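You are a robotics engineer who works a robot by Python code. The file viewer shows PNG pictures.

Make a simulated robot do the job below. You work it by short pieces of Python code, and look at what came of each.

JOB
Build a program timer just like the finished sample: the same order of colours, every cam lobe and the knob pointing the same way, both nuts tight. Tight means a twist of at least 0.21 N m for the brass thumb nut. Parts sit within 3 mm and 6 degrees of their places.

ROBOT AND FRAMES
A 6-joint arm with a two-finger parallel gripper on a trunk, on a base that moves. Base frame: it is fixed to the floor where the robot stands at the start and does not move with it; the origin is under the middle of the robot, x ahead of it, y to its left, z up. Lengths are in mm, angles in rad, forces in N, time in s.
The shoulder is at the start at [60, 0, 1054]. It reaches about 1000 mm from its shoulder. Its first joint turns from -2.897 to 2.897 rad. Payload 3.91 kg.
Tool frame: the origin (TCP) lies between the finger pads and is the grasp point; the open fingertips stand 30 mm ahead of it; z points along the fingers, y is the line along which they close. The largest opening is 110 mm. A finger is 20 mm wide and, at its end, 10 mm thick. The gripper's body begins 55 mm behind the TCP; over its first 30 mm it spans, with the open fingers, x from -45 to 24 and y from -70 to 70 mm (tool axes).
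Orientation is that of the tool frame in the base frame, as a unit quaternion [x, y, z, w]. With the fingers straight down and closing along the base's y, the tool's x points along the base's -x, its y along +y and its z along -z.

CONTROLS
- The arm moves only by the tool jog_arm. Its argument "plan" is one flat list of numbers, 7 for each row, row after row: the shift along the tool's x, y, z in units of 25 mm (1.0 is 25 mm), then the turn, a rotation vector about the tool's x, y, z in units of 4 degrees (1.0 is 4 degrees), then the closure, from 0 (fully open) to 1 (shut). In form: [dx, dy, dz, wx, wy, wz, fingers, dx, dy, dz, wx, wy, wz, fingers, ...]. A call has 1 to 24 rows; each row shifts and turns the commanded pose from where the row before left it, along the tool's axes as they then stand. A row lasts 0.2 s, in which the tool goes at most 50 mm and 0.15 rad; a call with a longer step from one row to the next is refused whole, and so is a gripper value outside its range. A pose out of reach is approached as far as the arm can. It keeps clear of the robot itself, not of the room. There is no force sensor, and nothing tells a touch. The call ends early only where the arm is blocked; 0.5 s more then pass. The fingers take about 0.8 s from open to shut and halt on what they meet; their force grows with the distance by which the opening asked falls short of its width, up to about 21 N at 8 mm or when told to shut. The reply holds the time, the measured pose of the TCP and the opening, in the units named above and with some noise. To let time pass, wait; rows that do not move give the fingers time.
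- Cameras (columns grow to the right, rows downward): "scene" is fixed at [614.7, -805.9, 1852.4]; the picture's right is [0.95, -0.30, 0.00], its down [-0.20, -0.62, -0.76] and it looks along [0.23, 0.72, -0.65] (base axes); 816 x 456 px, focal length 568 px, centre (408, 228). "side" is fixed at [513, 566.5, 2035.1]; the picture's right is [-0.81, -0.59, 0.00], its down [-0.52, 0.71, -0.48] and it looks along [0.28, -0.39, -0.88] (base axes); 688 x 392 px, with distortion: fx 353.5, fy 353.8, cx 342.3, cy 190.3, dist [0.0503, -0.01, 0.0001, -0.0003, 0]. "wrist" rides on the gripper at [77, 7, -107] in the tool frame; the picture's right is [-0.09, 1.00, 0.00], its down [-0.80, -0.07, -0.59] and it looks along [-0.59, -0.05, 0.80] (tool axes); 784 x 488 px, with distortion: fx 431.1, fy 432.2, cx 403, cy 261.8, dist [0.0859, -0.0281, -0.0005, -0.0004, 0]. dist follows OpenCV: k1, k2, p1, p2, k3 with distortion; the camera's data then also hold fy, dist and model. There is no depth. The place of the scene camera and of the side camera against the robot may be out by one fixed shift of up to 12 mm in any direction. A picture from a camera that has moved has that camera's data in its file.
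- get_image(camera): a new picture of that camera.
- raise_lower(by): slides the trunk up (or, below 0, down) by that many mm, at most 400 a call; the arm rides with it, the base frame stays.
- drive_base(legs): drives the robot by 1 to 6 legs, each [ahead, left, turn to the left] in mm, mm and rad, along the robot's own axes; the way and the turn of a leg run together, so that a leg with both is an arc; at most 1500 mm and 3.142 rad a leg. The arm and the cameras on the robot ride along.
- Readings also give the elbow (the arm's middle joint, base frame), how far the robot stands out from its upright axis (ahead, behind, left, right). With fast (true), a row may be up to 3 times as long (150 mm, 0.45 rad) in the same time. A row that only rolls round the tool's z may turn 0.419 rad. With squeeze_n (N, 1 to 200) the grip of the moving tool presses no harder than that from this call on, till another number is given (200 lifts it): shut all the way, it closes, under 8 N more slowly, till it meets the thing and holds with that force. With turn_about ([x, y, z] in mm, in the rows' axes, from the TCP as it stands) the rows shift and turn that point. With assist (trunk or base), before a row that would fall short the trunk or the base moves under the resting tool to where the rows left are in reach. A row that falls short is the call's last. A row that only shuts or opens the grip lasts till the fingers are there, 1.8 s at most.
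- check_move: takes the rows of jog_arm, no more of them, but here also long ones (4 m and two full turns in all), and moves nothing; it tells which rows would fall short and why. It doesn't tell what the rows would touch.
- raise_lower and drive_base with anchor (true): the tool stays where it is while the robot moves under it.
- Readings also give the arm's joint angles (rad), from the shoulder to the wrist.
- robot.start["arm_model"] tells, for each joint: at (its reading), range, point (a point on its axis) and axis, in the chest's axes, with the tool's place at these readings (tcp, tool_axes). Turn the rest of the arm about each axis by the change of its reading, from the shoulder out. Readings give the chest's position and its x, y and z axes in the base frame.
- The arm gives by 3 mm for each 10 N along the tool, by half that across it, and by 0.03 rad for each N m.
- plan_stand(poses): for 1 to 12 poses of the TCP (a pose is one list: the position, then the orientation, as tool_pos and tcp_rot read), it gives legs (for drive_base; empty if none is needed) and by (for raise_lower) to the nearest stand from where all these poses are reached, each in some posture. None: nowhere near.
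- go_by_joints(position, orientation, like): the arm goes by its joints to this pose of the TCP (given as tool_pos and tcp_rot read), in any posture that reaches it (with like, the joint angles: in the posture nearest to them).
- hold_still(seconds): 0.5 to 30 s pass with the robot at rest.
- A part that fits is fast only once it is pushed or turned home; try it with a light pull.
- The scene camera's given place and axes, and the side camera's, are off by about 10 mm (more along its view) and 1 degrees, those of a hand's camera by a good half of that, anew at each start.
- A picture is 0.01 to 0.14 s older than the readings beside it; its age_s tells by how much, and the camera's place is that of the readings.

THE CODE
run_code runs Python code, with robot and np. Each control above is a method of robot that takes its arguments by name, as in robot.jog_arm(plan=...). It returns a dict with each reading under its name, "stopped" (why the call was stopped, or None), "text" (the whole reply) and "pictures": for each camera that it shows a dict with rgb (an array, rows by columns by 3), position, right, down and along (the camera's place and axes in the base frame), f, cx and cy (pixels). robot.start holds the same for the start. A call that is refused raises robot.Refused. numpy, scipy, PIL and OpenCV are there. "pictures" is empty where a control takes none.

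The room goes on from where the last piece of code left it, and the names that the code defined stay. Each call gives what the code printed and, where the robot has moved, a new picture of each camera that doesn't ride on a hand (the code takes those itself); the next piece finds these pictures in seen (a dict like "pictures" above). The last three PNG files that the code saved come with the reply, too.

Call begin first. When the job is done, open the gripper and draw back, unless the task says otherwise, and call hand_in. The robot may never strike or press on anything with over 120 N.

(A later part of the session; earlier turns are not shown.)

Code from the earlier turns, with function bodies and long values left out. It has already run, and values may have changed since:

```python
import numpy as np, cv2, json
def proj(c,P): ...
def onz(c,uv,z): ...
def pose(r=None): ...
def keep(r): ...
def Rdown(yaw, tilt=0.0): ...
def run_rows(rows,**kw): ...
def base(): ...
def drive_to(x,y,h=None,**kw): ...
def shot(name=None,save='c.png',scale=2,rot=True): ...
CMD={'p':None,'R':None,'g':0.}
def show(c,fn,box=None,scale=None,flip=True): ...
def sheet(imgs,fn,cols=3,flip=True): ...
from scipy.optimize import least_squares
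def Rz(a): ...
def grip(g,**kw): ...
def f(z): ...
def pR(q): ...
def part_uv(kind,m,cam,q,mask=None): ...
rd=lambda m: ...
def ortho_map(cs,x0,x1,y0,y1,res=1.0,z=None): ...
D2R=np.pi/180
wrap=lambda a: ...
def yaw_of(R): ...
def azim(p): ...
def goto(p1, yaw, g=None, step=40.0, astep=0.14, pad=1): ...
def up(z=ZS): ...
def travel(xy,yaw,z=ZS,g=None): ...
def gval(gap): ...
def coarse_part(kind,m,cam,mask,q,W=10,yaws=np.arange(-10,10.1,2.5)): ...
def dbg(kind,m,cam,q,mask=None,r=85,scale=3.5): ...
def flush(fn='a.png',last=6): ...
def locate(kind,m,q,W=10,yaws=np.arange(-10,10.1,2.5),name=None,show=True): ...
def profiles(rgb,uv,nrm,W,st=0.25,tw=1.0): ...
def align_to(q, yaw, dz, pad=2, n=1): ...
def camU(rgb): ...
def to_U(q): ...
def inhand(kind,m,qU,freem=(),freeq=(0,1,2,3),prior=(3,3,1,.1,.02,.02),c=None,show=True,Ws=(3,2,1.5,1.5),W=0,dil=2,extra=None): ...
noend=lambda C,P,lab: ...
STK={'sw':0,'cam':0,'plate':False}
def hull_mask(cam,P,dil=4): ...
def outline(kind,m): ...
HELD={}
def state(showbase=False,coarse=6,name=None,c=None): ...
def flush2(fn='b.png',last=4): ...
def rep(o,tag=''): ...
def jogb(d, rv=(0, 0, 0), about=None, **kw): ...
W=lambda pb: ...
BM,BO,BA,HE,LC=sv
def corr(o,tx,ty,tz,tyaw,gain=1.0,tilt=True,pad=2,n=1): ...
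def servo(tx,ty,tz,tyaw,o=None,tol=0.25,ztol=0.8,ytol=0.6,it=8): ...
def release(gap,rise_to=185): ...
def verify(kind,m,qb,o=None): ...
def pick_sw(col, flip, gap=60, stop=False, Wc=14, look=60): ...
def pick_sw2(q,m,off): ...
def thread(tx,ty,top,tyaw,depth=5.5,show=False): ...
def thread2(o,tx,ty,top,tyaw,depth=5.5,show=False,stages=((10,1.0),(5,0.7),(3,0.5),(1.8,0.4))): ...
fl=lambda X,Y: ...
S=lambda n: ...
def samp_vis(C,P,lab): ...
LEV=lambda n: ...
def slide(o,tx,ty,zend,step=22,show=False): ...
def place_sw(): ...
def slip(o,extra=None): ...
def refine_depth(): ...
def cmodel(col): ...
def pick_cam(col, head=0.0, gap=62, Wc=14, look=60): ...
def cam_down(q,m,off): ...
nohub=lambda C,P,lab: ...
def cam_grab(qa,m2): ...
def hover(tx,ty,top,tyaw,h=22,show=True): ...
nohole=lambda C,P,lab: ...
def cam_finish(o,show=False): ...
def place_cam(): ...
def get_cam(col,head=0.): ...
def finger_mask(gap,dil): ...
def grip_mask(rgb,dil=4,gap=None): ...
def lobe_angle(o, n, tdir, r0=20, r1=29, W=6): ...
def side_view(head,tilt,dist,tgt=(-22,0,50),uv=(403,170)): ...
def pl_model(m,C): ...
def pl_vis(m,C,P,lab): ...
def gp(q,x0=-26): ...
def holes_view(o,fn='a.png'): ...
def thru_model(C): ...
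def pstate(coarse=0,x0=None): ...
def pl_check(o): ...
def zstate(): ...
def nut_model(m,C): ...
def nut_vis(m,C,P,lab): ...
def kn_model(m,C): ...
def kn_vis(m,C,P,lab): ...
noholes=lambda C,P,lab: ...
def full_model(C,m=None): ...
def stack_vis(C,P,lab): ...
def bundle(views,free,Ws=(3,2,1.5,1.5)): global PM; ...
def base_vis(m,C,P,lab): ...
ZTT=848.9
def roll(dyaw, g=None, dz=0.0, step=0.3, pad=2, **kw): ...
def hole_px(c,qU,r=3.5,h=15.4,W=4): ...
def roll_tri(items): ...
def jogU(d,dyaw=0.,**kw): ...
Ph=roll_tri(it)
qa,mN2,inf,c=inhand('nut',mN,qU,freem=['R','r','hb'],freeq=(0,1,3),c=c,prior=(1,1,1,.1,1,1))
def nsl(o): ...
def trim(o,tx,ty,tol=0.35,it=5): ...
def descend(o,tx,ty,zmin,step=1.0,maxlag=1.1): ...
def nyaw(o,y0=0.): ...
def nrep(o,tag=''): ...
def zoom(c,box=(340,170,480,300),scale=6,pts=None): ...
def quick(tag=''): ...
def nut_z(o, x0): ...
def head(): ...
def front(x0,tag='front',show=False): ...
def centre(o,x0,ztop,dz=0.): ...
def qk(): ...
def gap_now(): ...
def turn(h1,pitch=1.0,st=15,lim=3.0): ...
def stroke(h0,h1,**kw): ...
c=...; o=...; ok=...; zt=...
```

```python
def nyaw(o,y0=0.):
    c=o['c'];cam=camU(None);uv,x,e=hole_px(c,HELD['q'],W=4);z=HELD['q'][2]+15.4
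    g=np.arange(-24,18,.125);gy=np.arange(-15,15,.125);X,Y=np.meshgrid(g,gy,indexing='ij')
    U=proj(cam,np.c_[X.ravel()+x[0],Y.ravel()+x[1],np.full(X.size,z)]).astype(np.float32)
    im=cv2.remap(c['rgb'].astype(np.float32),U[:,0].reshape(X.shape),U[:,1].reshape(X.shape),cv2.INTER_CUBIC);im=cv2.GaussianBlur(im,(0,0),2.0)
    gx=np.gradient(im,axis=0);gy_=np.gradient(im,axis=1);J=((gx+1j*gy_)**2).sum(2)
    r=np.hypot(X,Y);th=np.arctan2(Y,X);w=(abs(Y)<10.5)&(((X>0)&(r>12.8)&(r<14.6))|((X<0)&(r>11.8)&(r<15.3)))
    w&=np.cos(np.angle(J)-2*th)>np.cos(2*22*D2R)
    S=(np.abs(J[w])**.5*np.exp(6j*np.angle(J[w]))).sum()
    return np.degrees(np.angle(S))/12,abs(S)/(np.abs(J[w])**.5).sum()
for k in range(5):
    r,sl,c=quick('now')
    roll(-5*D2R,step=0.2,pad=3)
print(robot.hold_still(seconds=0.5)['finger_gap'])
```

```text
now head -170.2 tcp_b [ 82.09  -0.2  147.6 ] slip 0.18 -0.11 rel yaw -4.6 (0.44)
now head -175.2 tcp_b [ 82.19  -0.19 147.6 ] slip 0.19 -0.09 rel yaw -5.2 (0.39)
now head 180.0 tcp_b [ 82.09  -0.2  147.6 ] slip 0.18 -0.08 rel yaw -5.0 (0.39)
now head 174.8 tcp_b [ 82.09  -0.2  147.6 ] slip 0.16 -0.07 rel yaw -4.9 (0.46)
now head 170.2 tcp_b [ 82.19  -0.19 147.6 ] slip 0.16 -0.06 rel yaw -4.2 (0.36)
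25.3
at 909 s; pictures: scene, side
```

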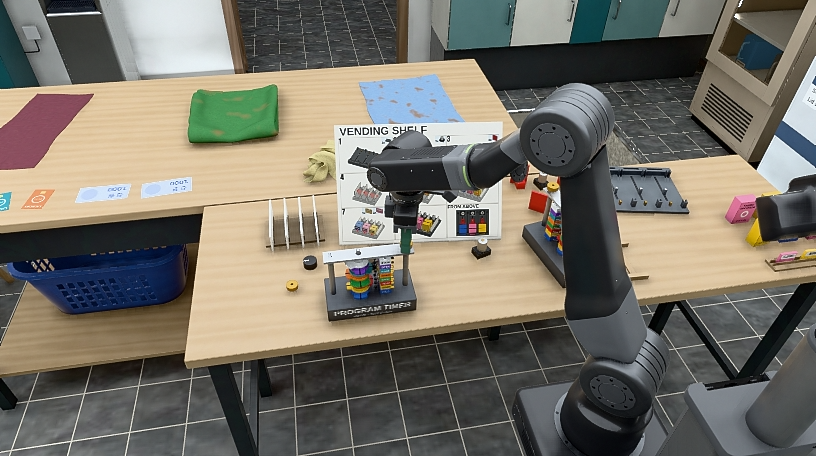

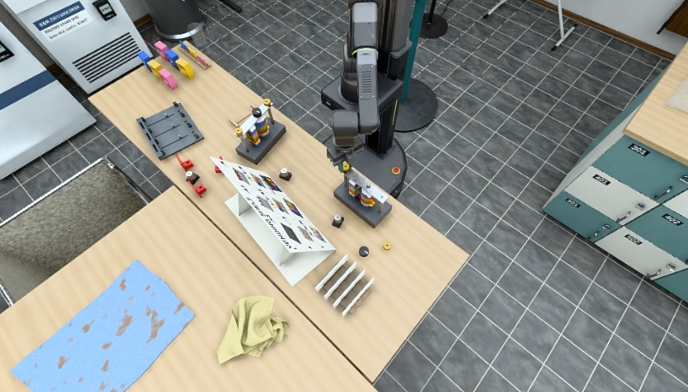

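```python
def scene_patch():
    r=robot.get_image(camera='scene');im=r['pictures']['scene']['rgb'];return cv2.cvtColor(im[288:328,318:378],cv2.COLOR_RGB2GRAY).astype(np.float32)
SP0=scene_patch()
def base_shift():
    a=scene_patch();M=np.eye(2,3,dtype=np.float32)
    try: _,M=cv2.findTransformECC(SP0,a,M,cv2.MOTION_TRANSLATION,(3,40,1e-4),None,3)
    except cv2.error: return 9.
    return float(np.hypot(M[0,2],M[1,2]))
print(base_shift())
def turn(h1,pitch=1.0,st=12,lim=2.5):
    h=head();r0,sl,c=qk();L=['rel %.1f slip %.1f |'%(r0,sl[0])];ok=True;bad=0
    while h>h1+0.5:
        d=min(st if not bad else 6,h-h1);roll(-d*D2R,dz=pitch*d/360,pad=3);h-=d;r,sl,c=qk();bs=base_shift();L.append('%.0f:%.1f'%(h,r)+(' bs%.2f'%bs if bs>0.15 else ''))
        bad=bad+1 if abs((r-r0+15)%30-15)>lim else 0;r0=r
        if bad>=2: L.append('SLIP');ok=False;break
        if bs>0.4: L.append('BASE MOVED');ok=False;break
    print(' ',*L,'slip %.1f'%sl[0]);return ok,c
ok,c=turn(-36)
if ok:
    grip(gval(44));o,zt,ny=front(82)
    o=centre(o,82,zt);ny=nyaw(o)[0];h0=head()+ny+180
    ok,c=stroke(h0,-36)
    if ok: grip(gval(44));o,zt,ny=front(82)
```

```text
0.007309394888579845
  rel -4.4 slip 0.1 | 153:-4.9 141:-6.6 129:-6.8 117:-6.6 105:-6.4 93:-6.1 81:-6.1 69:-6.4 57:-6.5 45:-6.8 33:-7.2 21:-7.3 9:-7.1 -3:-6.7 -15:-6.4 -27:-6.1 -36:-6.1 slip -0.1
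front nut top [ 81.8    0.01 129.  ] tcp [ 81.48   0.65 149.09] tilt [-0.03  0.12] nut yaw -12.6 n 155 mad 0.23 dyaw -0.05 d [ 0.01 -0.67 -1.53]
  centred tcp [ 82.28   0.09 147.28]
  gap 27.0
  rel 1.2 slip 0.4 | 245:0.9 233:1.4 221:1.0 209:0.9 197:1.1 185:1.2 173:0.8 161:0.9 149:0.7 137:-0.2 125:0.0 113:0.5 101:0.4 89:1.0 77:0.9 65:0.3 53:0.9 41:0.6 29:1.0 17:0.3 5:0.7 -7:1.3 -19:1.3 -31:1.1 -36:1.8 slip 0.3
front nut top [ 81.94   0.   128.33] tcp [ 82.23   0.27 146.72] tilt [0.26 0.12] nut yaw -4.6 n 148 mad 0.19 dyaw 0.01 d [-0.66  0.8  -0.05]
at 966 s; pictures: scene, side
```

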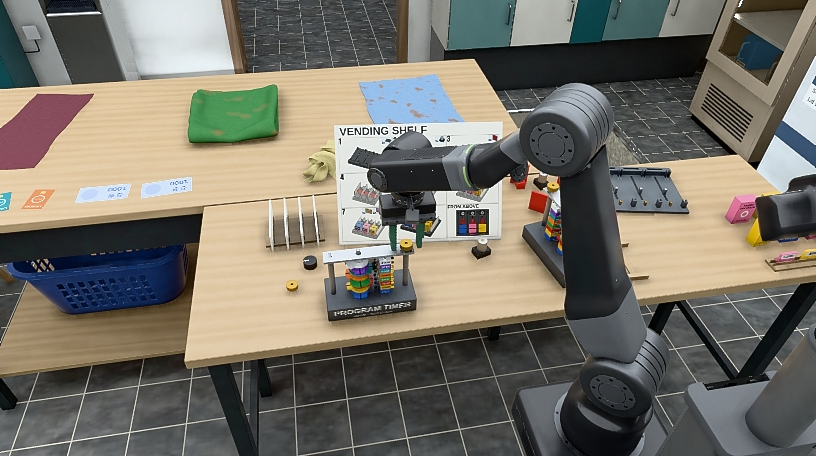

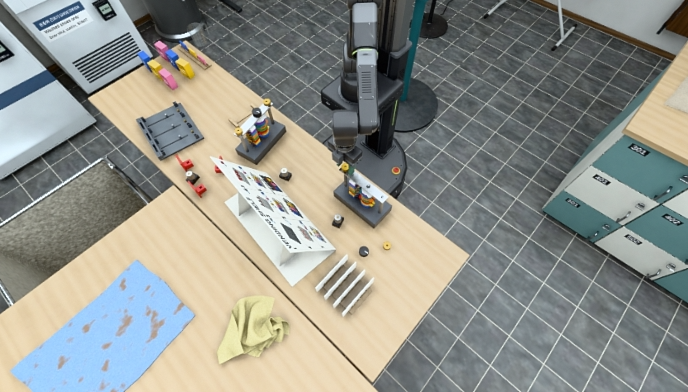

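```python
LAST={}
def fine(n,st=6,stop=None):
    out=[]
    for k in range(n):
        r=roll(-st*D2R,pad=3);g=r['finger_gap'] if isinstance(r,dict) else None
        c=shot(save=None);o=state(c=c);ry=nyaw(o)[0];sl=nsl(o);bs=base_shift()
        print('head %.1f vis %.2f rel %.1f nut %.1f gap %s slip %.2f %.2f bs %.2f n %d dyaw %.2f'%(head(),np.degrees(o['yaw']),ry,(np.degrees(o['yaw'])+ry+15)%30-15,g,sl[0],sl[1],bs,o['inf']['n'],np.degrees(o['inf']['d'][5])))
        out.append(ry)
        if bs>0.4: print('BASE MOVED');break
        if stop and len(out)>2 and ((out[-1]-out[-3]+15)%30-15)>stop: print('SLIPPING');break
    return c
o=centre(o,82,zt);ny=nyaw(o)[0];h0=head()+ny+30
roll((h0-head())*D2R,step=0.4,pad=2);grip(gval(33));print(grip(1.0));quick()
c=fine(10,stop=6)
```

```text
centred tcp [ 82.23   0.27 146.72]
Traceback (most recent call last):
  File "code113", line 12, in <module>
    o=centre(o,82,zt);ny=nyaw(o)[0];h0=head()+ny+30
                                       ~~~~^^
  File "code107", line 1, in head
    def head(): return np.degrees(azim(pose()[0])+wrap(yaw_of(pose()[1])-azim(pose()[0]))-BA)
                                       ~~~~^^
  File "code4", line 6, in pose
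    r=r or LAST['r']
           ~~~~^^^^^
KeyError: 'r'
at 966 s; pictures: none, as the robot has not moved
```

```python
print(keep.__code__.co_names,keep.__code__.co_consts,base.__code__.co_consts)
keep(robot.hold_still(seconds=0.5));print(LAST.keys(),pose()[0],base(),CMD)
ny=nyaw(o)[0];h0=head()+ny+30
roll((h0-head())*D2R,step=0.4,pad=2);grip(gval(33));print(grip(1.0));quick()
c=fine(10,stop=6)
```

```text
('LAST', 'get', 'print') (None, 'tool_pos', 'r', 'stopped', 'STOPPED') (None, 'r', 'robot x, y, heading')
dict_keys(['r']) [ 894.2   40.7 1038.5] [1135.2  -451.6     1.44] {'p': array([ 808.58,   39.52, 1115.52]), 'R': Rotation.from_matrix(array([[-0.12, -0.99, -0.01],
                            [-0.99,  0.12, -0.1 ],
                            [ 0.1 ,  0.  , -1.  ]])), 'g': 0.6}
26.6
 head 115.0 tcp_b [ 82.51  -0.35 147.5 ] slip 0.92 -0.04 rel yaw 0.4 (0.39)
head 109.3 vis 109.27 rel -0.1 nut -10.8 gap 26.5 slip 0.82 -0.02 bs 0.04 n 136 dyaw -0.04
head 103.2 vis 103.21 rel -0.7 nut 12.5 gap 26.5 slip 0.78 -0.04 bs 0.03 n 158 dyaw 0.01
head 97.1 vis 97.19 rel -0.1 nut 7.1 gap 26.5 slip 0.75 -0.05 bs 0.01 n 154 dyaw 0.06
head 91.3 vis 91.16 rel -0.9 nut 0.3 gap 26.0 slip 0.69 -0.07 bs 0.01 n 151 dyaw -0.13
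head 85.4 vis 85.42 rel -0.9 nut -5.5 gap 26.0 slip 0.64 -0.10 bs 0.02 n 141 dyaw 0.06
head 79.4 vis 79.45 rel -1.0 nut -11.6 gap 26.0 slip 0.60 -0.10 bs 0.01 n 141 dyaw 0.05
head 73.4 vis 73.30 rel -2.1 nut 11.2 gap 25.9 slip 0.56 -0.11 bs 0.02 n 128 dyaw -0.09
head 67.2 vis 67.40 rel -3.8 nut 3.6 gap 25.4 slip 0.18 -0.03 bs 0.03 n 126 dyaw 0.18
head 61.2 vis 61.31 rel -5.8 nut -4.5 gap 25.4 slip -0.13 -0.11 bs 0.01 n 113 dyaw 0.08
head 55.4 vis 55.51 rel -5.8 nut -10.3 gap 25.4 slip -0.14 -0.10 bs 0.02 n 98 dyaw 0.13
at 979 s; pictures: scene, side
```

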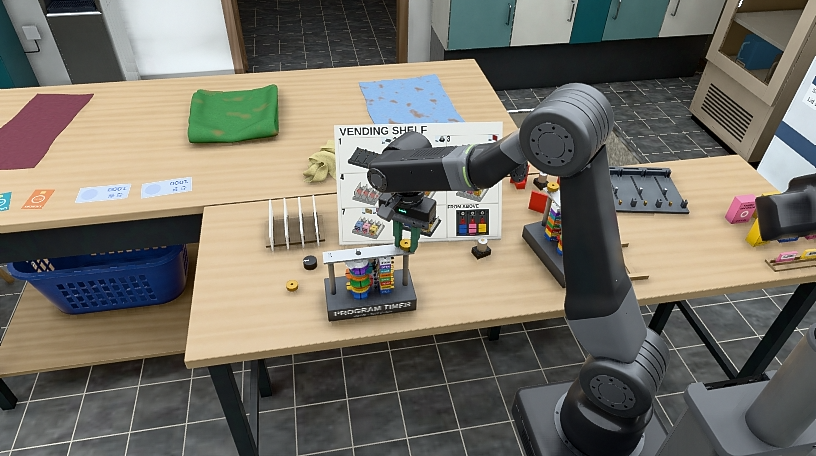

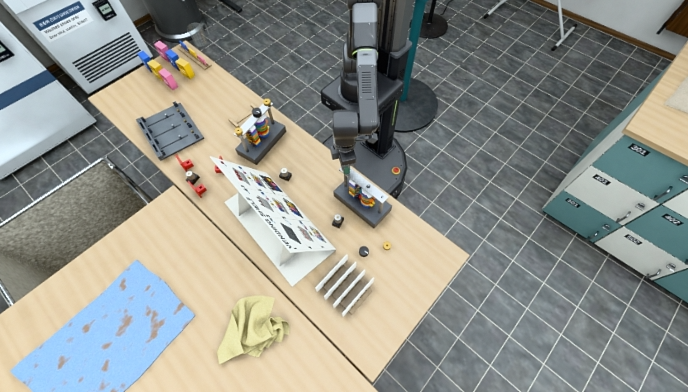

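```python
ok,c=turn(-36,st=10)
if ok:
    grip(gval(44));o,zt,ny=front(82)
    o=centre(o,82,zt);ny=nyaw(o)[0];h0=head()+ny+180
    ok,c=stroke(h0,-36,st=10)
    if ok: grip(gval(44));o,zt,ny=front(82,show=True);flush2()
```

```text
rel -5.9 slip -0.1 | 45:-5.7 35:-6.2 25:-6.2 15:-6.0 5:-5.7 -5:-5.9 -15:-5.6 -25:-5.3 -35:-5.1 -36:-5.2 slip -0.2
front nut top [ 82.16  -0.01 128.07] tcp [ 82.58   0.1  146.81] tilt [0.11 0.03] nut yaw -11.9 n 147 mad 0.19 dyaw 0.27 d [-1.36 -0.53  0.27]
  centred tcp [ 82.12  -0.31 145.92]
  gap 27.1
  rel 0.5 slip -0.2 | 248:10.4 242:-13.2 SLIP slip -0.4
at 1000 s; pictures: scene, side
```

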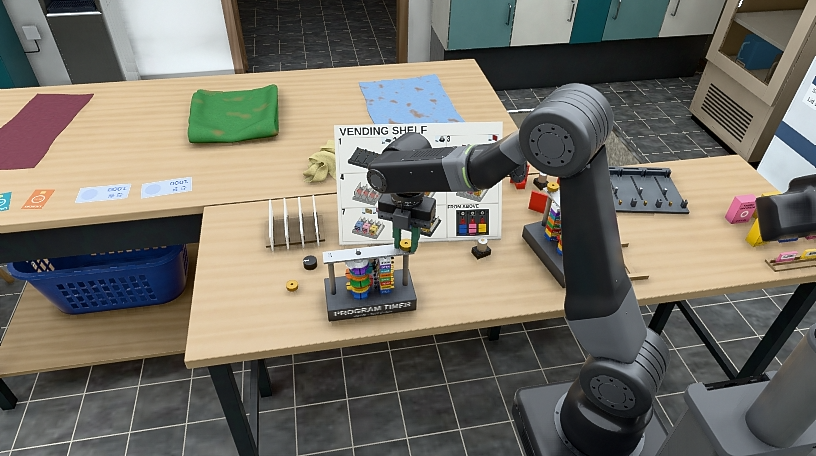

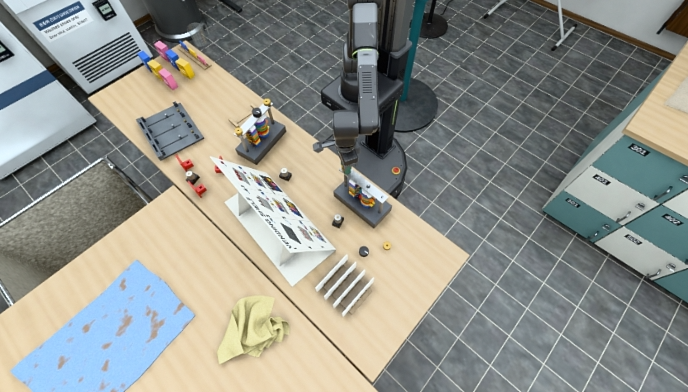

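```python
def jr(n=4):
    J=[];G=[]
    for i in range(n):
        r=keep(robot.hold_still(seconds=0.5));J.append(r['joint angles']);G.append(r['finger_gap'])
    J=np.array(J);return J.mean(0),J[:,6],np.mean(G)
def vis_rot(ca,cb):
    # rotation of the camera about the tool axis between two pictures, from features of the far background (table, floor)
    a=cv2.cvtColor(ca['rgb'],cv2.COLOR_RGB2GRAY);b=cv2.cvtColor(cb['rgb'],cv2.COLOR_RGB2GRAY)
    m=~(grip_mask(ca['rgb'],12)|grip_mask(cb['rgb'],12));m[170:300,340:480]=False
    p=cv2.goodFeaturesToTrack(a,400,0.01,6,mask=m.astype(np.uint8));q,s_,_=cv2.calcOpticalFlowPyrLK(a,b,p,None,winSize=(15,15),maxLevel=2)
    p=p[s_[:,0]==1,0];q=q[s_[:,0]==1,0];cu=camU(None)
    z=-(pose()[0][2]-849.);P=np.array([onz(cu,u,z) for u in p]);Q=np.array([onz(cu,u,z) for u in q])
    f=lambda x:((P@Rz(x[0]).T)[:,:2]+x[1:]-Q[:,:2]).ravel()/0.1
    s=least_squares(f,np.zeros(3),loss='cauchy',x_scale=[.001,.1,.1]);return s.x,len(P),np.median(abs(s.fun))*.1
def springback():
    Ja,j7a,ga=jr();ca=shot(save=None);grip(gval(44));Jb,j7b,gb=jr();cb=shot(save=None);v=vis_rot(ca,cb)
    print('  gap %.1f'%ga,'j7',np.round(j7a*1000),np.round(j7b*1000),'dJ mrad',np.round((Jb-Ja)*1000,1),'vision mrad %.2f'%(v[0][0]*1000),'shift',v[0][1:],v[1],'res %.2f'%v[2],'=> twist %.2f / %.2f N m'%((Jb-Ja)[6]/.03,v[0][0]/.03))
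    return ca,cb
ca,cb=springback();sheet([zoom(ca),zoom(cb)],'a.png',2,False)
```

```text
gap 26.1 j7 [-1888. -1888. -1887. -1887.] [-1887. -1888. -1888. -1888.] dJ mrad [ 0.   0.   0.  -0.2  0.   2.8 -0.2] vision mrad 0.90 shift [ 0.02 -0.75] 227 res 0.24 => twist -0.01 / 0.03 N m
at 1005 s; pictures: scene, side, a.png
```

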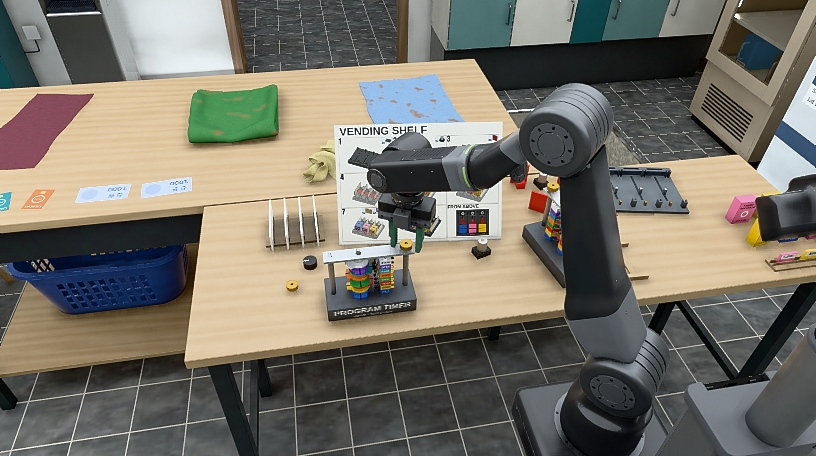

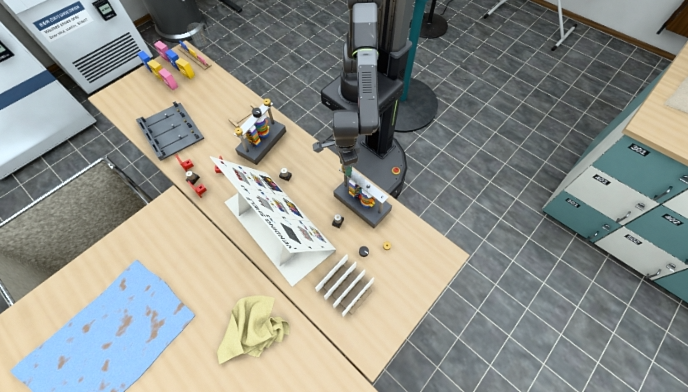

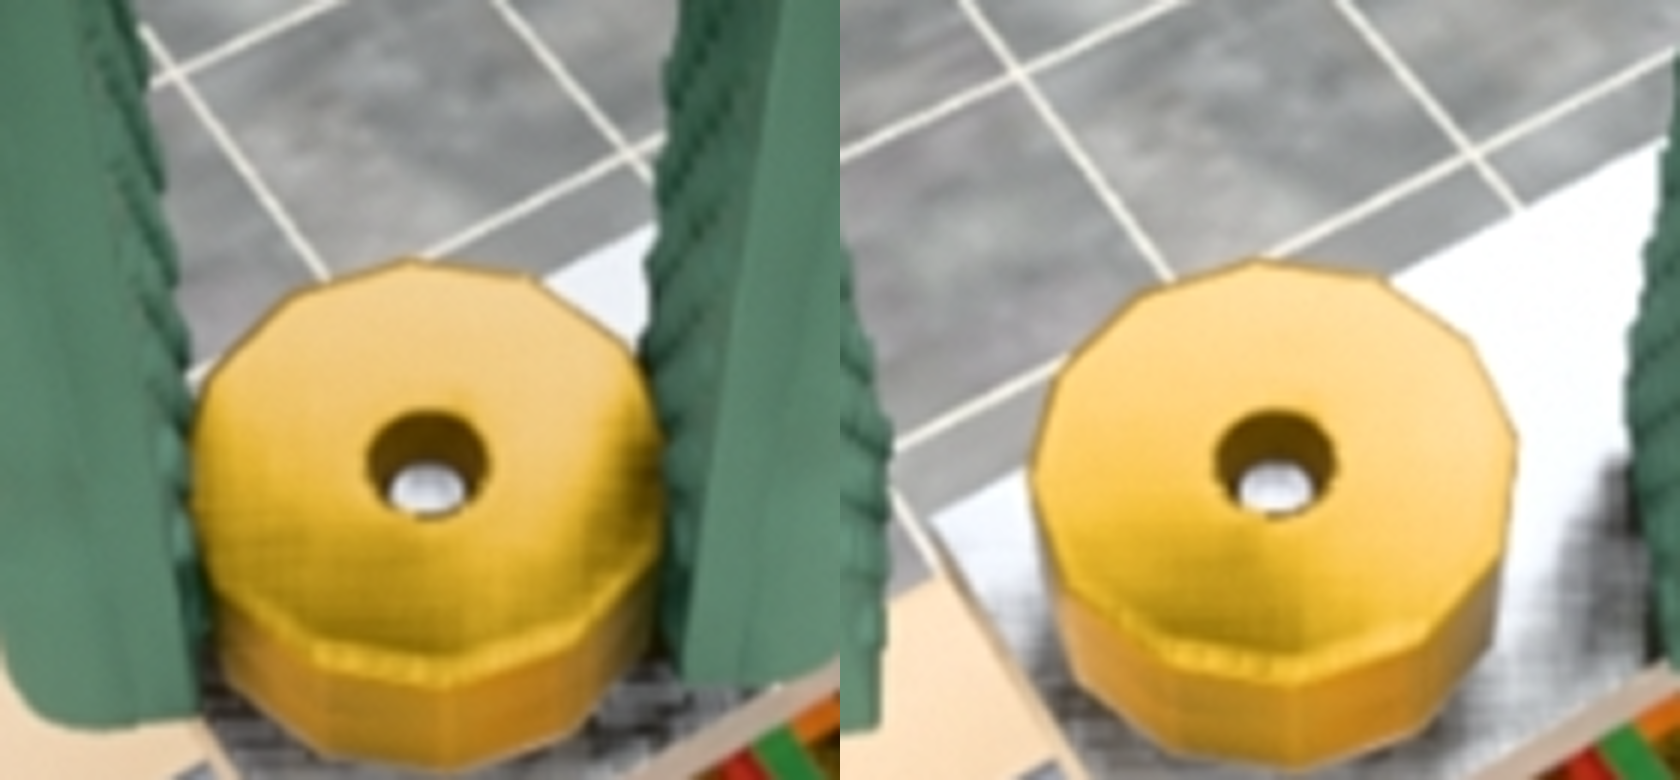

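```python
o,zt,ny=front(82);o=centre(o,82,zt,dz=0.0);ny=nyaw(o)[0];print('nut yaw',(np.degrees(o['yaw'])+ny+15)%30-15)
roll((ny+30+12)*D2R,step=0.4,pad=2)
def lagrun(n,st=2.,pics=True):
    r=keep(robot.hold_still(seconds=0.5));j0=LG.setdefault('j0',r['joint angles'][6]);out=[]
    for k in range(n):
        r=roll(-st*D2R,pad=2);LG['cmd']=LG.get('cmd',0)+st*D2R;lag=(LG['cmd']-(r['joint angles'][6]-j0))*1000
        s='lag %.1f gap %.1f'%(lag,r['finger_gap'])
        if pics:
            c=shot(save=None);o=state(c=c);ry=nyaw(o)[0];sl=nsl(o)
            s+=' vis %.2f rel %.1f nut %.1f slip %.2f bs %.2f'%(np.degrees(o['yaw']),ry,(np.degrees(o['yaw'])+ry+15)%30-15,sl[0],base_shift())
        print(s);out.append(lag)
    return out
LG={}
lagrun(6,pics=False)
grip(gval(33));print('grip',grip(1.0))
lagrun(20)
```

```text
front nut top [ 82.15  -0.01 128.05] tcp [ 81.45  -0.13 145.84] tilt [ 0.03 -0.13] nut yaw -12.2 n 147 mad 0.18 dyaw 0.24 d [ 0.66 -0.77 -0.41]
  centred tcp [ 81.68   0.05 146.22]
nut yaw -12.289278706007067
lag -3.1 gap 43.9
lag -3.2 gap 43.9
lag -1.3 gap 43.9
lag -3.4 gap 43.9
lag 0.5 gap 43.9
lag 2.4 gap 43.9
grip 26.1
lag -2.7 gap 25.7 vis 105.75 rel 2.5 nut -11.7 slip -0.08 bs 0.02
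lag -6.7 gap 25.3 vis 103.61 rel 4.3 nut -12.1 slip -0.26 bs 0.02
lag 2.2 gap 25.5 vis 101.85 rel 6.1 nut -12.1 slip -0.06 bs 0.03
lag 2.1 gap 25.5 vis 99.95 rel 6.5 nut -13.6 slip -0.04 bs 0.03
lag -1.0 gap 25.5 vis 97.86 rel 6.9 nut 14.8 slip -0.02 bs 0.04
lag 0.9 gap 25.5 vis 95.99 rel 7.1 nut 13.1 slip -0.31 bs 0.03
lag -1.2 gap 25.5 vis 93.87 rel 7.2 nut 11.1 slip -0.01 bs 0.03
lag 1.7 gap 25.5 vis 92.04 rel 7.0 nut 9.1 slip -0.00 bs 0.03
lag 0.6 gap 25.5 vis 90.00 rel 7.1 nut 7.1 slip 0.02 bs 0.03
lag -3.5 gap 25.5 vis 87.91 rel 7.7 nut 5.7 slip -0.33 bs 0.01
lag 0.4 gap 25.5 vis 86.03 rel 7.9 nut 3.9 slip -0.33 bs 0.03
lag -2.7 gap 25.5 vis 83.99 rel 7.6 nut 1.6 slip -0.31 bs 0.03
lag 2.2 gap 25.5 vis 81.90 rel 7.8 nut -0.3 slip -0.33 bs 0.04
lag 4.1 gap 25.5 vis 80.01 rel 7.9 nut -2.0 slip -0.32 bs 0.04
lag 2.0 gap 25.5 vis 77.85 rel 8.2 nut -4.0 slip 0.06 bs 0.04
lag 1.9 gap 25.5 vis 76.15 rel 8.0 nut -5.8 slip -0.32 bs 0.03
lag 1.9 gap 25.5 vis 74.13 rel 7.9 nut -8.0 slip -0.32 bs 0.03
lag 0.8 gap 25.5 vis 72.19 rel 7.7 nut -10.1 slip -0.30 bs 0.03
lag 0.7 gap 25.5 vis 70.12 rel 7.6 nut -12.3 slip -0.30 bs 0.02
lag 0.6 gap 25.5 vis 68.03 rel 7.8 nut -14.1 slip -0.32 bs 0.00
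at 1031 s; pictures: scene, side
```

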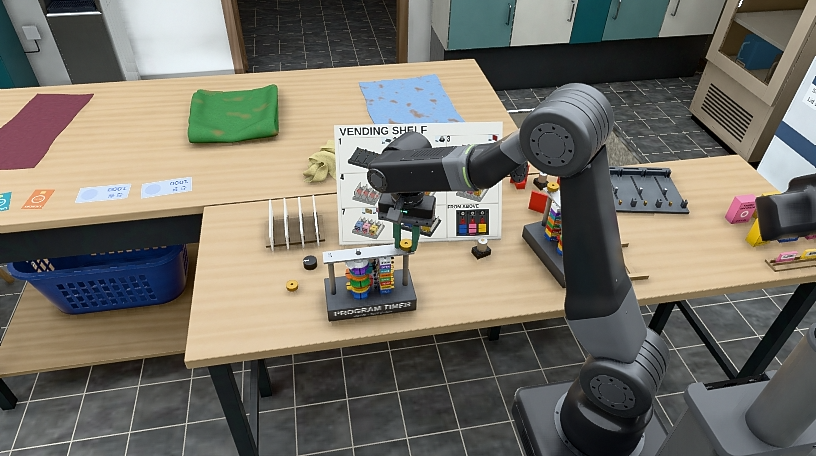

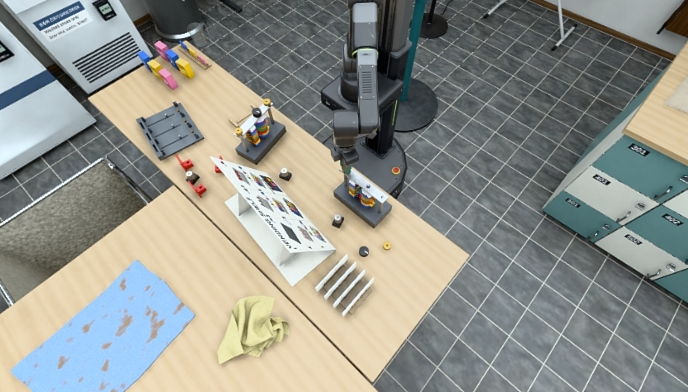

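```python
def lagrun2(hmin,st=3.,stop=4.5):
    out=[];R_=[]
    while head()-st>hmin:
        r=roll(-st*D2R,pad=2);LG['cmd']=LG.get('cmd',0)+st*D2R;lag=(LG['cmd']-(r['joint angles'][6]-LG['j0']))*1000
        c=shot(save=None);o=dict(c=c);ry=nyaw(o)[0];bs=base_shift();R_.append(ry);out.append(lag)
        print('h %.0f lag %.1f gap %.1f rel %.1f bs %.2f'%(head(),lag,r['finger_gap'],ry,bs))
        if bs>0.4: print('BASE MOVED');return False
        if len(R_)>2 and ((R_[-1]-R_[-3]+15)%30-15)>stop: print('SLIPPING');return False
    return True
ok=lagrun2(-38)
```

```text
h 65 lag 1.9 gap 25.5 rel 7.6 bs 0.01
h 61 lag -2.7 gap 25.5 rel 8.0 bs 0.03
h 59 lag 0.7 gap 25.5 rel 7.9 bs 0.01
h 56 lag 0.0 gap 25.5 rel 8.4 bs 0.04
h 53 lag 2.4 gap 25.5 rel 8.2 bs 0.03
h 50 lag -1.3 gap 25.5 rel 8.5 bs 0.03
h 47 lag 2.1 gap 25.5 rel 8.5 bs 0.02
h 44 lag 0.5 gap 25.5 rel 8.6 bs 0.03
h 41 lag 5.8 gap 25.5 rel 8.3 bs 0.02
h 38 lag 0.2 gap 25.5 rel 8.2 bs 0.03
h 35 lag 2.5 gap 25.5 rel 8.2 bs 0.00
h 32 lag 0.9 gap 25.5 rel 8.2 bs 0.01
h 29 lag 0.2 gap 25.6 rel 9.0 bs 0.01
h 26 lag 3.6 gap 25.6 rel 9.1 bs 0.02
h 23 lag 6.0 gap 25.6 rel 8.7 bs 0.01
h 20 lag 4.3 gap 25.6 rel 8.8 bs 0.02
h 17 lag 5.7 gap 25.6 rel 9.0 bs 0.03
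h 14 lag 6.0 gap 25.6 rel 9.4 bs 0.03
h 11 lag 2.4 gap 25.6 rel 8.9 bs 0.01
h 8 lag 5.8 gap 25.6 rel 9.4 bs 0.03
h 5 lag 7.1 gap 25.8 rel 10.6 bs 0.01
h 2 lag 3.5 gap 25.9 rel 14.0 bs 0.04
SLIPPING
at 1047 s; pictures: scene, side
```

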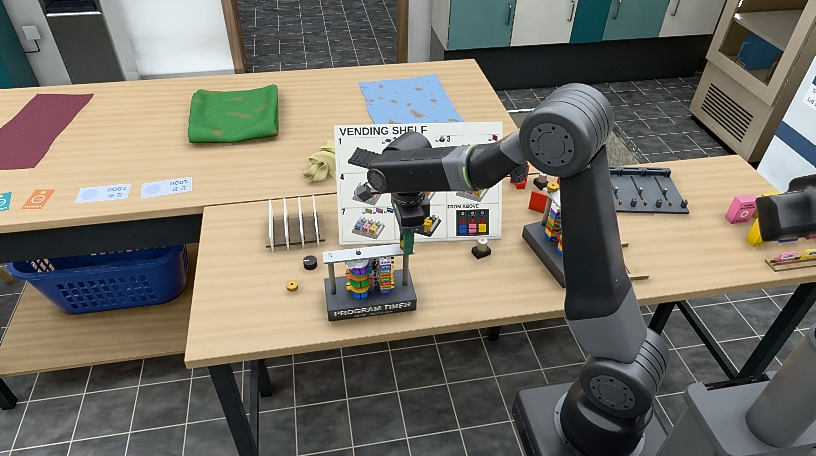

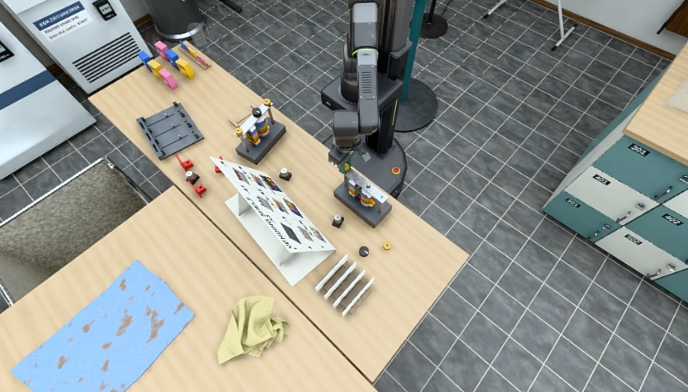

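```python
grip(gval(44));o,zt,ny=front(82);o=centre(o,82,zt,dz=-1.0);ny=nyaw(o)[0]
def attempt(rel0,n,st=3.,hbase=60):
    # starts from the front view with open fingers; logs the nut's own turn
    o=state();ny=nyaw(o)[0];roll((ny+hbase-rel0+9)*D2R,step=0.4,pad=2);LG.clear();fr=[]
    r=keep(robot.hold_still(seconds=0.5));j0=r['joint angles'][6];cmd=0
    for k in range(3):
        r=roll(-3*D2R,pad=2);cmd+=3*D2R;fr.append((cmd-(r['joint angles'][6]-j0))*1000)
    grip(gval(33));g=grip(1.0);r0=qk()[0];adv=0;L=[];print('  gap',g,'rel %.1f'%r0,'free lag',np.round(fr,1))
    for k in range(n):
        r=roll(-st*D2R,pad=1);cmd+=st*D2R;lag=(cmd-(r['joint angles'][6]-j0))*1000;ry,sl,c=qk();adv+=st-((ry-r0+15)%30-15);r0=ry;bs=base_shift()
        L.append('[rel %.1f adv %.1f lag %.1f gap %.1f]'%(ry,adv,lag,r['finger_gap']))
        if bs>0.4: print('BASE MOVED',bs);break
    for i in range(0,len(L),4): print('  ',*L[i:i+4])
    return adv
attempt(0,28)
```

```text
front nut top [ 82.18  -0.01 128.17] tcp [ 83.02  -0.01 146.63] tilt [0.23 0.17] nut yaw -15.0 n 148 mad 0.19 dyaw 0.30 d [-0.82  0.6   0.07]
  centred tcp [ 82.49   0.09 144.94]
  gap 26.1 rel -1.1 free lag [0.4 3.7 2.1]
   [rel 0.1 adv 1.8 lag 15.4 gap 26.2] [rel 3.5 adv 1.4 lag 8.8 gap 26.5] [rel 6.3 adv 1.5 lag 3.2 gap 27.0] [rel 8.5 adv 2.4 lag 12.5 gap 27.2]
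   [rel 12.3 adv 1.6 lag 3.9 gap 27.3] [rel 14.7 adv 2.1 lag 3.2 gap 27.3] [rel -11.9 adv 1.8 lag -0.4 gap 27.2] [rel -9.1 adv 2.0 lag 7.0 gap 27.3]
   [rel -6.0 adv 1.8 lag 3.3 gap 26.9] [rel -3.0 adv 1.9 lag 1.7 gap 26.4] [rel 0.2 adv 1.7 lag 5.0 gap 26.0] [rel 3.3 adv 1.6 lag 1.4 gap 25.8]
   [rel 5.3 adv 2.6 lag 5.8 gap 25.5] [rel 8.2 adv 2.6 lag 14.1 gap 25.5] [rel 10.1 adv 3.8 lag 15.5 gap 25.2] [rel 12.6 adv 4.3 lag 13.8 gap 25.7]
   [rel -14.5 adv 4.4 lag 9.2 gap 26.4] [rel -12.1 adv 5.0 lag 6.6 gap 26.4] [rel -9.3 adv 5.2 lag 11.9 gap 26.7] [rel -6.7 adv 5.6 lag 8.3 gap 26.7]
   [rel -4.2 adv 6.0 lag 6.6 gap 27.0] [rel -1.1 adv 5.9 lag 9.0 gap 27.0] [rel 1.6 adv 6.2 lag 7.4 gap 27.1] [rel 4.0 adv 6.8 lag 6.7 gap 27.0]
   [rel 7.0 adv 6.8 lag 9.1 gap 26.9] [rel 10.5 adv 6.3 lag 7.4 gap 26.7] [rel 13.6 adv 6.3 lag 4.8 gap 26.3] [rel -13.1 adv 6.0 lag 7.2 gap 25.9]
at 1071 s; pictures: scene, side
```

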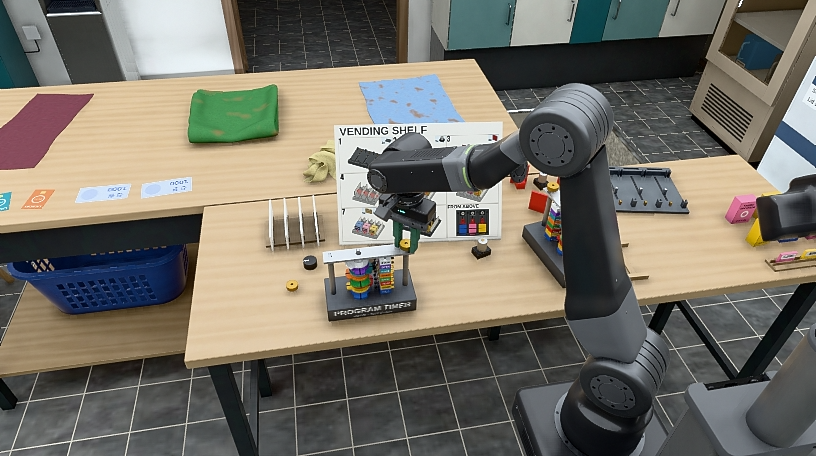

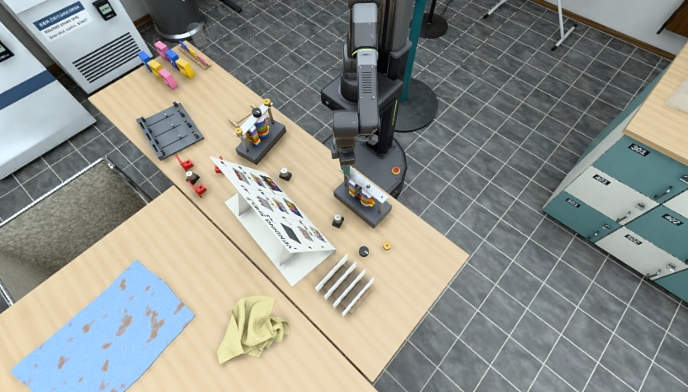

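```python
def bite(n,st=2.,pad=1):
    r=keep(robot.hold_still(seconds=0.5));j0=r['joint angles'][6];cmd=0;r0=qk()[0];adv=0;L=[]
    for k in range(n):
        r=roll(-st*D2R,pad=pad);cmd+=st*D2R;lag=(cmd-(r['joint angles'][6]-j0))*1000;ry,sl,c=qk();adv+=st-((ry-r0+15)%30-15);r0=ry;bs=base_shift()
        L.append('[rel %.1f adv %.1f lag %.1f gap %.1f]'%(ry,adv,lag,r['finger_gap']))
        if bs>0.4: print('BASE MOVED',bs);break
    for i in range(0,len(L),4): print('  ',*L[i:i+4])
    return j0,cmd
j0,cmd=bite(9)
grip(gval(44));fr=[]
for k in range(8):
    r=roll(-2*D2R,pad=1);cmd+=2*D2R;fr.append((cmd-(r['joint angles'][6]-j0))*1000)
print('free',np.round(fr,1),np.mean(fr))
o,zt,ny=front(82,show=True);flush2()
```

```text
[rel -11.5 adv 0.9 lag -2.1 gap 25.4] [rel -9.7 adv 1.1 lag -0.2 gap 25.5] [rel -8.3 adv 1.7 lag 5.7 gap 25.5] [rel -6.1 adv 1.5 lag 12.6 gap 25.5]
   [rel -5.4 adv 2.8 lag 10.5 gap 25.6] [rel -3.4 adv 2.8 lag 3.4 gap 25.7] [rel -2.7 adv 4.1 lag 7.3 gap 25.9] [rel -0.6 adv 4.0 lag 9.3 gap 26.2]
   [rel 0.5 adv 4.9 lag 10.2 gap 26.6]
free [-2.9  5.  -3.1 -3.2 -5.3 -5.4 -8.5 -6.6] -3.7611019615311285
front nut top [ 82.03  -0.   128.16] tcp [ 81.71  -0.18 145.08] tilt [0.28 0.32] nut yaw 4.7 n 150 mad 0.17 dyaw 0.12 d [-0.67 -0.39 -0.54]
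at 1083 s; pictures: scene, side, b.png
```

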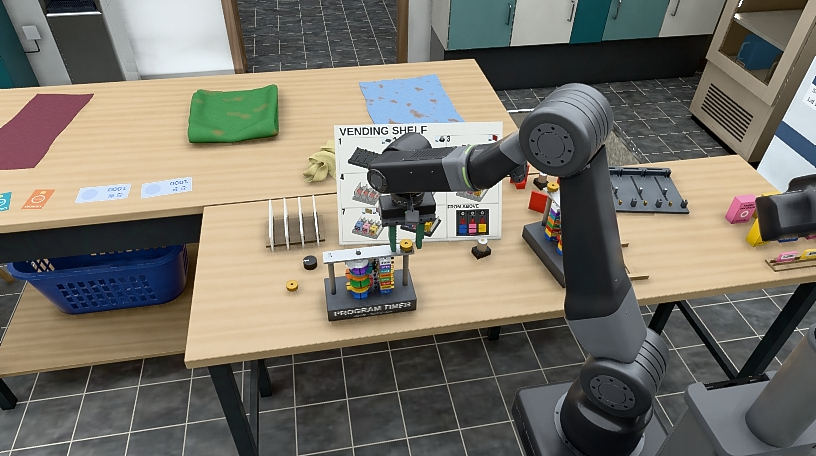

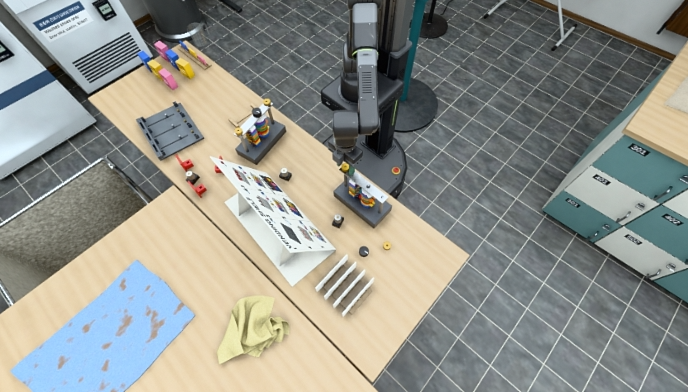

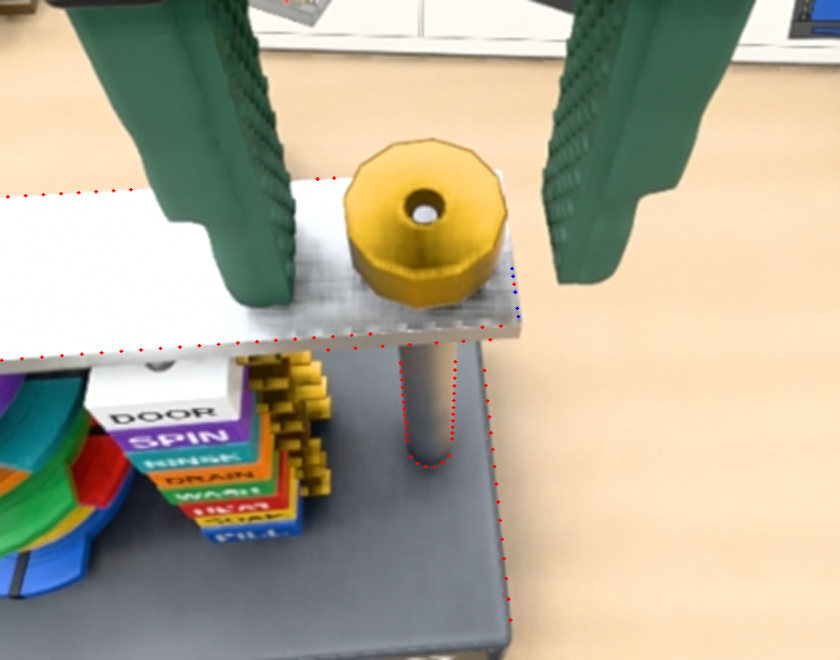

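```python
HN=dict(HELD);HELD.clear();STK['tops']=[(82,14.5,129)]
up(1100)
print(robot.plan_stand(poses=[[646,142,882]+list(Rdown(BA+np.pi/2).as_quat()),[702,208,882]+list(Rdown(np.pi).as_quat()),[646,142,1100]+list(Rdown(BA+np.pi/2).as_quat())]))
drive_to(800,-440);print(base(),pose()[0])
```

```text
{'stopped': None, 'text': 'legs: [[150.0, 75.0, 0.0]]\nby: 0.0', 'legs': [[150.0, 75.0, 0.0]], 'by': 0.0, 'pictures': {}}
base [ 795.   -439.7     1.45]
[ 795.   -439.7     1.45] [ 556.4   50.  1098. ]
at 1087 s; pictures: scene, side
```

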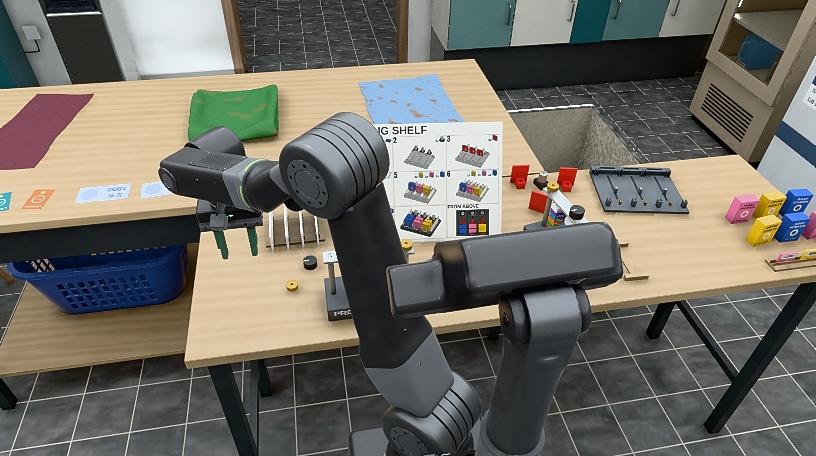

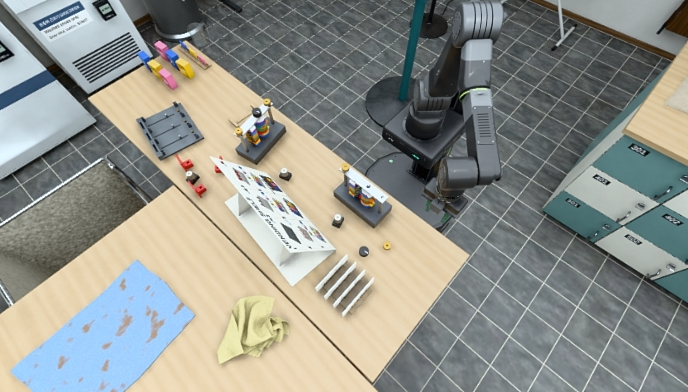

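```python
travel((646,142),BA+np.pi/2,g=gval(56))
goto([646,142,ZTT+150],BA+np.pi/2,pad=3,step=30)
q=np.array([646,142,ZTT,BA+0.35+np.pi/3,0,0])
q,inf,c=locate('nut',mN2,q,W=14,yaws=np.arange(-15,15,2.5))
q[3]=BA+np.pi/2+((q[3]-BA-np.pi/2+np.pi/12)%(np.pi/6)-np.pi/12);print(np.degrees(q[3]-BA))
align_to(q,q[3],150)
it=[];cur=0
for a in (0,-50,-100,-140,0):
    roll((a-cur)*D2R,pad=4);cur=a
    q1,inf,c=locate('nut',mN2,q,W=6,yaws=[0],show=False);uv,x,e=hole_px(c,to_U(q1));it.append((a,uv))
Ph=roll_tri(it);print(pose()[0],pose()[0][2]+Ph[2]-15.4)
flush();show(c,'b.png')
```

```text
part [647.85 142.06 847.37] 73.3 n 74 mad 0.15 sd [0.07 0.22 0.71] in tool [  0.82  -0.02 152.03]
80.26363082046863
Traceback (most recent call last):
  File "code122", line 9, in <module>
    roll((a-cur)*D2R,pad=4);cur=a
    ~~~~^^^^^^^^^^^^^^^^^^^
  File "code97", line 5, in roll
    return run_rows([[0,0,dz/n/25,0,0,-np.degrees(dyaw/n)/4,g]]*n+[[0]*6+[g]]*pad,**kw)
                          ~~^~
ZeroDivisionError: float division by zero
at 1091 s; pictures: scene, side
```

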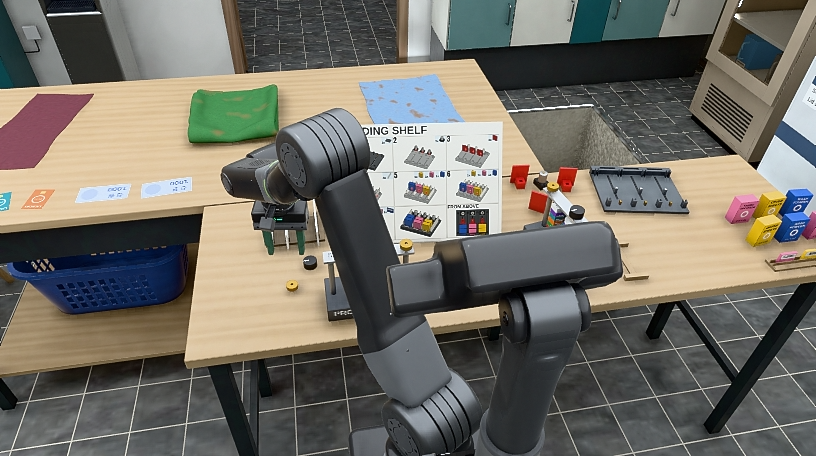

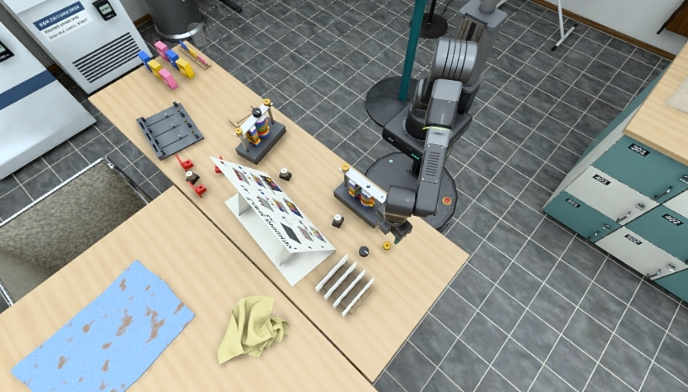

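```python
def roll(dyaw,g=None,dz=0.,step=0.3,pad=2,**kw):
    g=CMD['g'] if g is None else g;CMD['g']=g
    n=max(1,int(np.ceil(abs(dyaw)/(step if dz==0 else min(step,0.14)))))
    return run_rows([[0,0,dz/n/25,0,0,-np.degrees(dyaw/n)/4,g]]*n+[[0]*6+[g]]*pad,**kw)
it=[];cur=0
for a in (30,0,-60,-120,-90):
    roll((a-cur)*D2R,pad=4);cur=a
    q1,inf,c=locate('nut',mN2,q,W=6,yaws=[0],show=False);uv,x,e=hole_px(c,to_U(q1));it.append((a+90,uv))
Ph=roll_tri(it);print(pose()[0],pose()[0][2]+Ph[2]-15.4,head())
flush();show(c,'b.png')
```

```text
part [647.54 142.67 846.6 ] 73.04 n 77 mad 0.13 sd [0.06 0.2  0.62] in tool [ -0.16   0.93 149.9 ]
  part [648.17 142.55 847.17] 73.4 n 77 mad 0.16 sd [0.1  0.21 0.68] in tool [  0.07   0.97 149.33]
  part [646.54 141.81 849.19] 73.65 n 77 mad 0.14 sd [0.21 0.06 0.66] in tool [  0.63  -0.94 148.31]
  part [646.6  141.93 849.06] 73.42 n 78 mad 0.14 sd [0.15 0.16 0.64] in tool [ -0.66  -1.05 148.13]
  part [646.79 142.07 849.07] 73.54 n 78 mad 0.11 sd [0.19 0.08 0.59] in tool [ -0.17  -1.24 148.33]
  tri [  -0.48   -1.12 -130.53] res [ 0.01  0.39 -0.77 -0.28  0.35  0.23 -0.53 -0.05 -0.05 -0.27]
[646.3 142.8 997.4] 851.4698994965478 -9.358863581379193
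at 1098 s; pictures: scene, side, a.png, b.png
```

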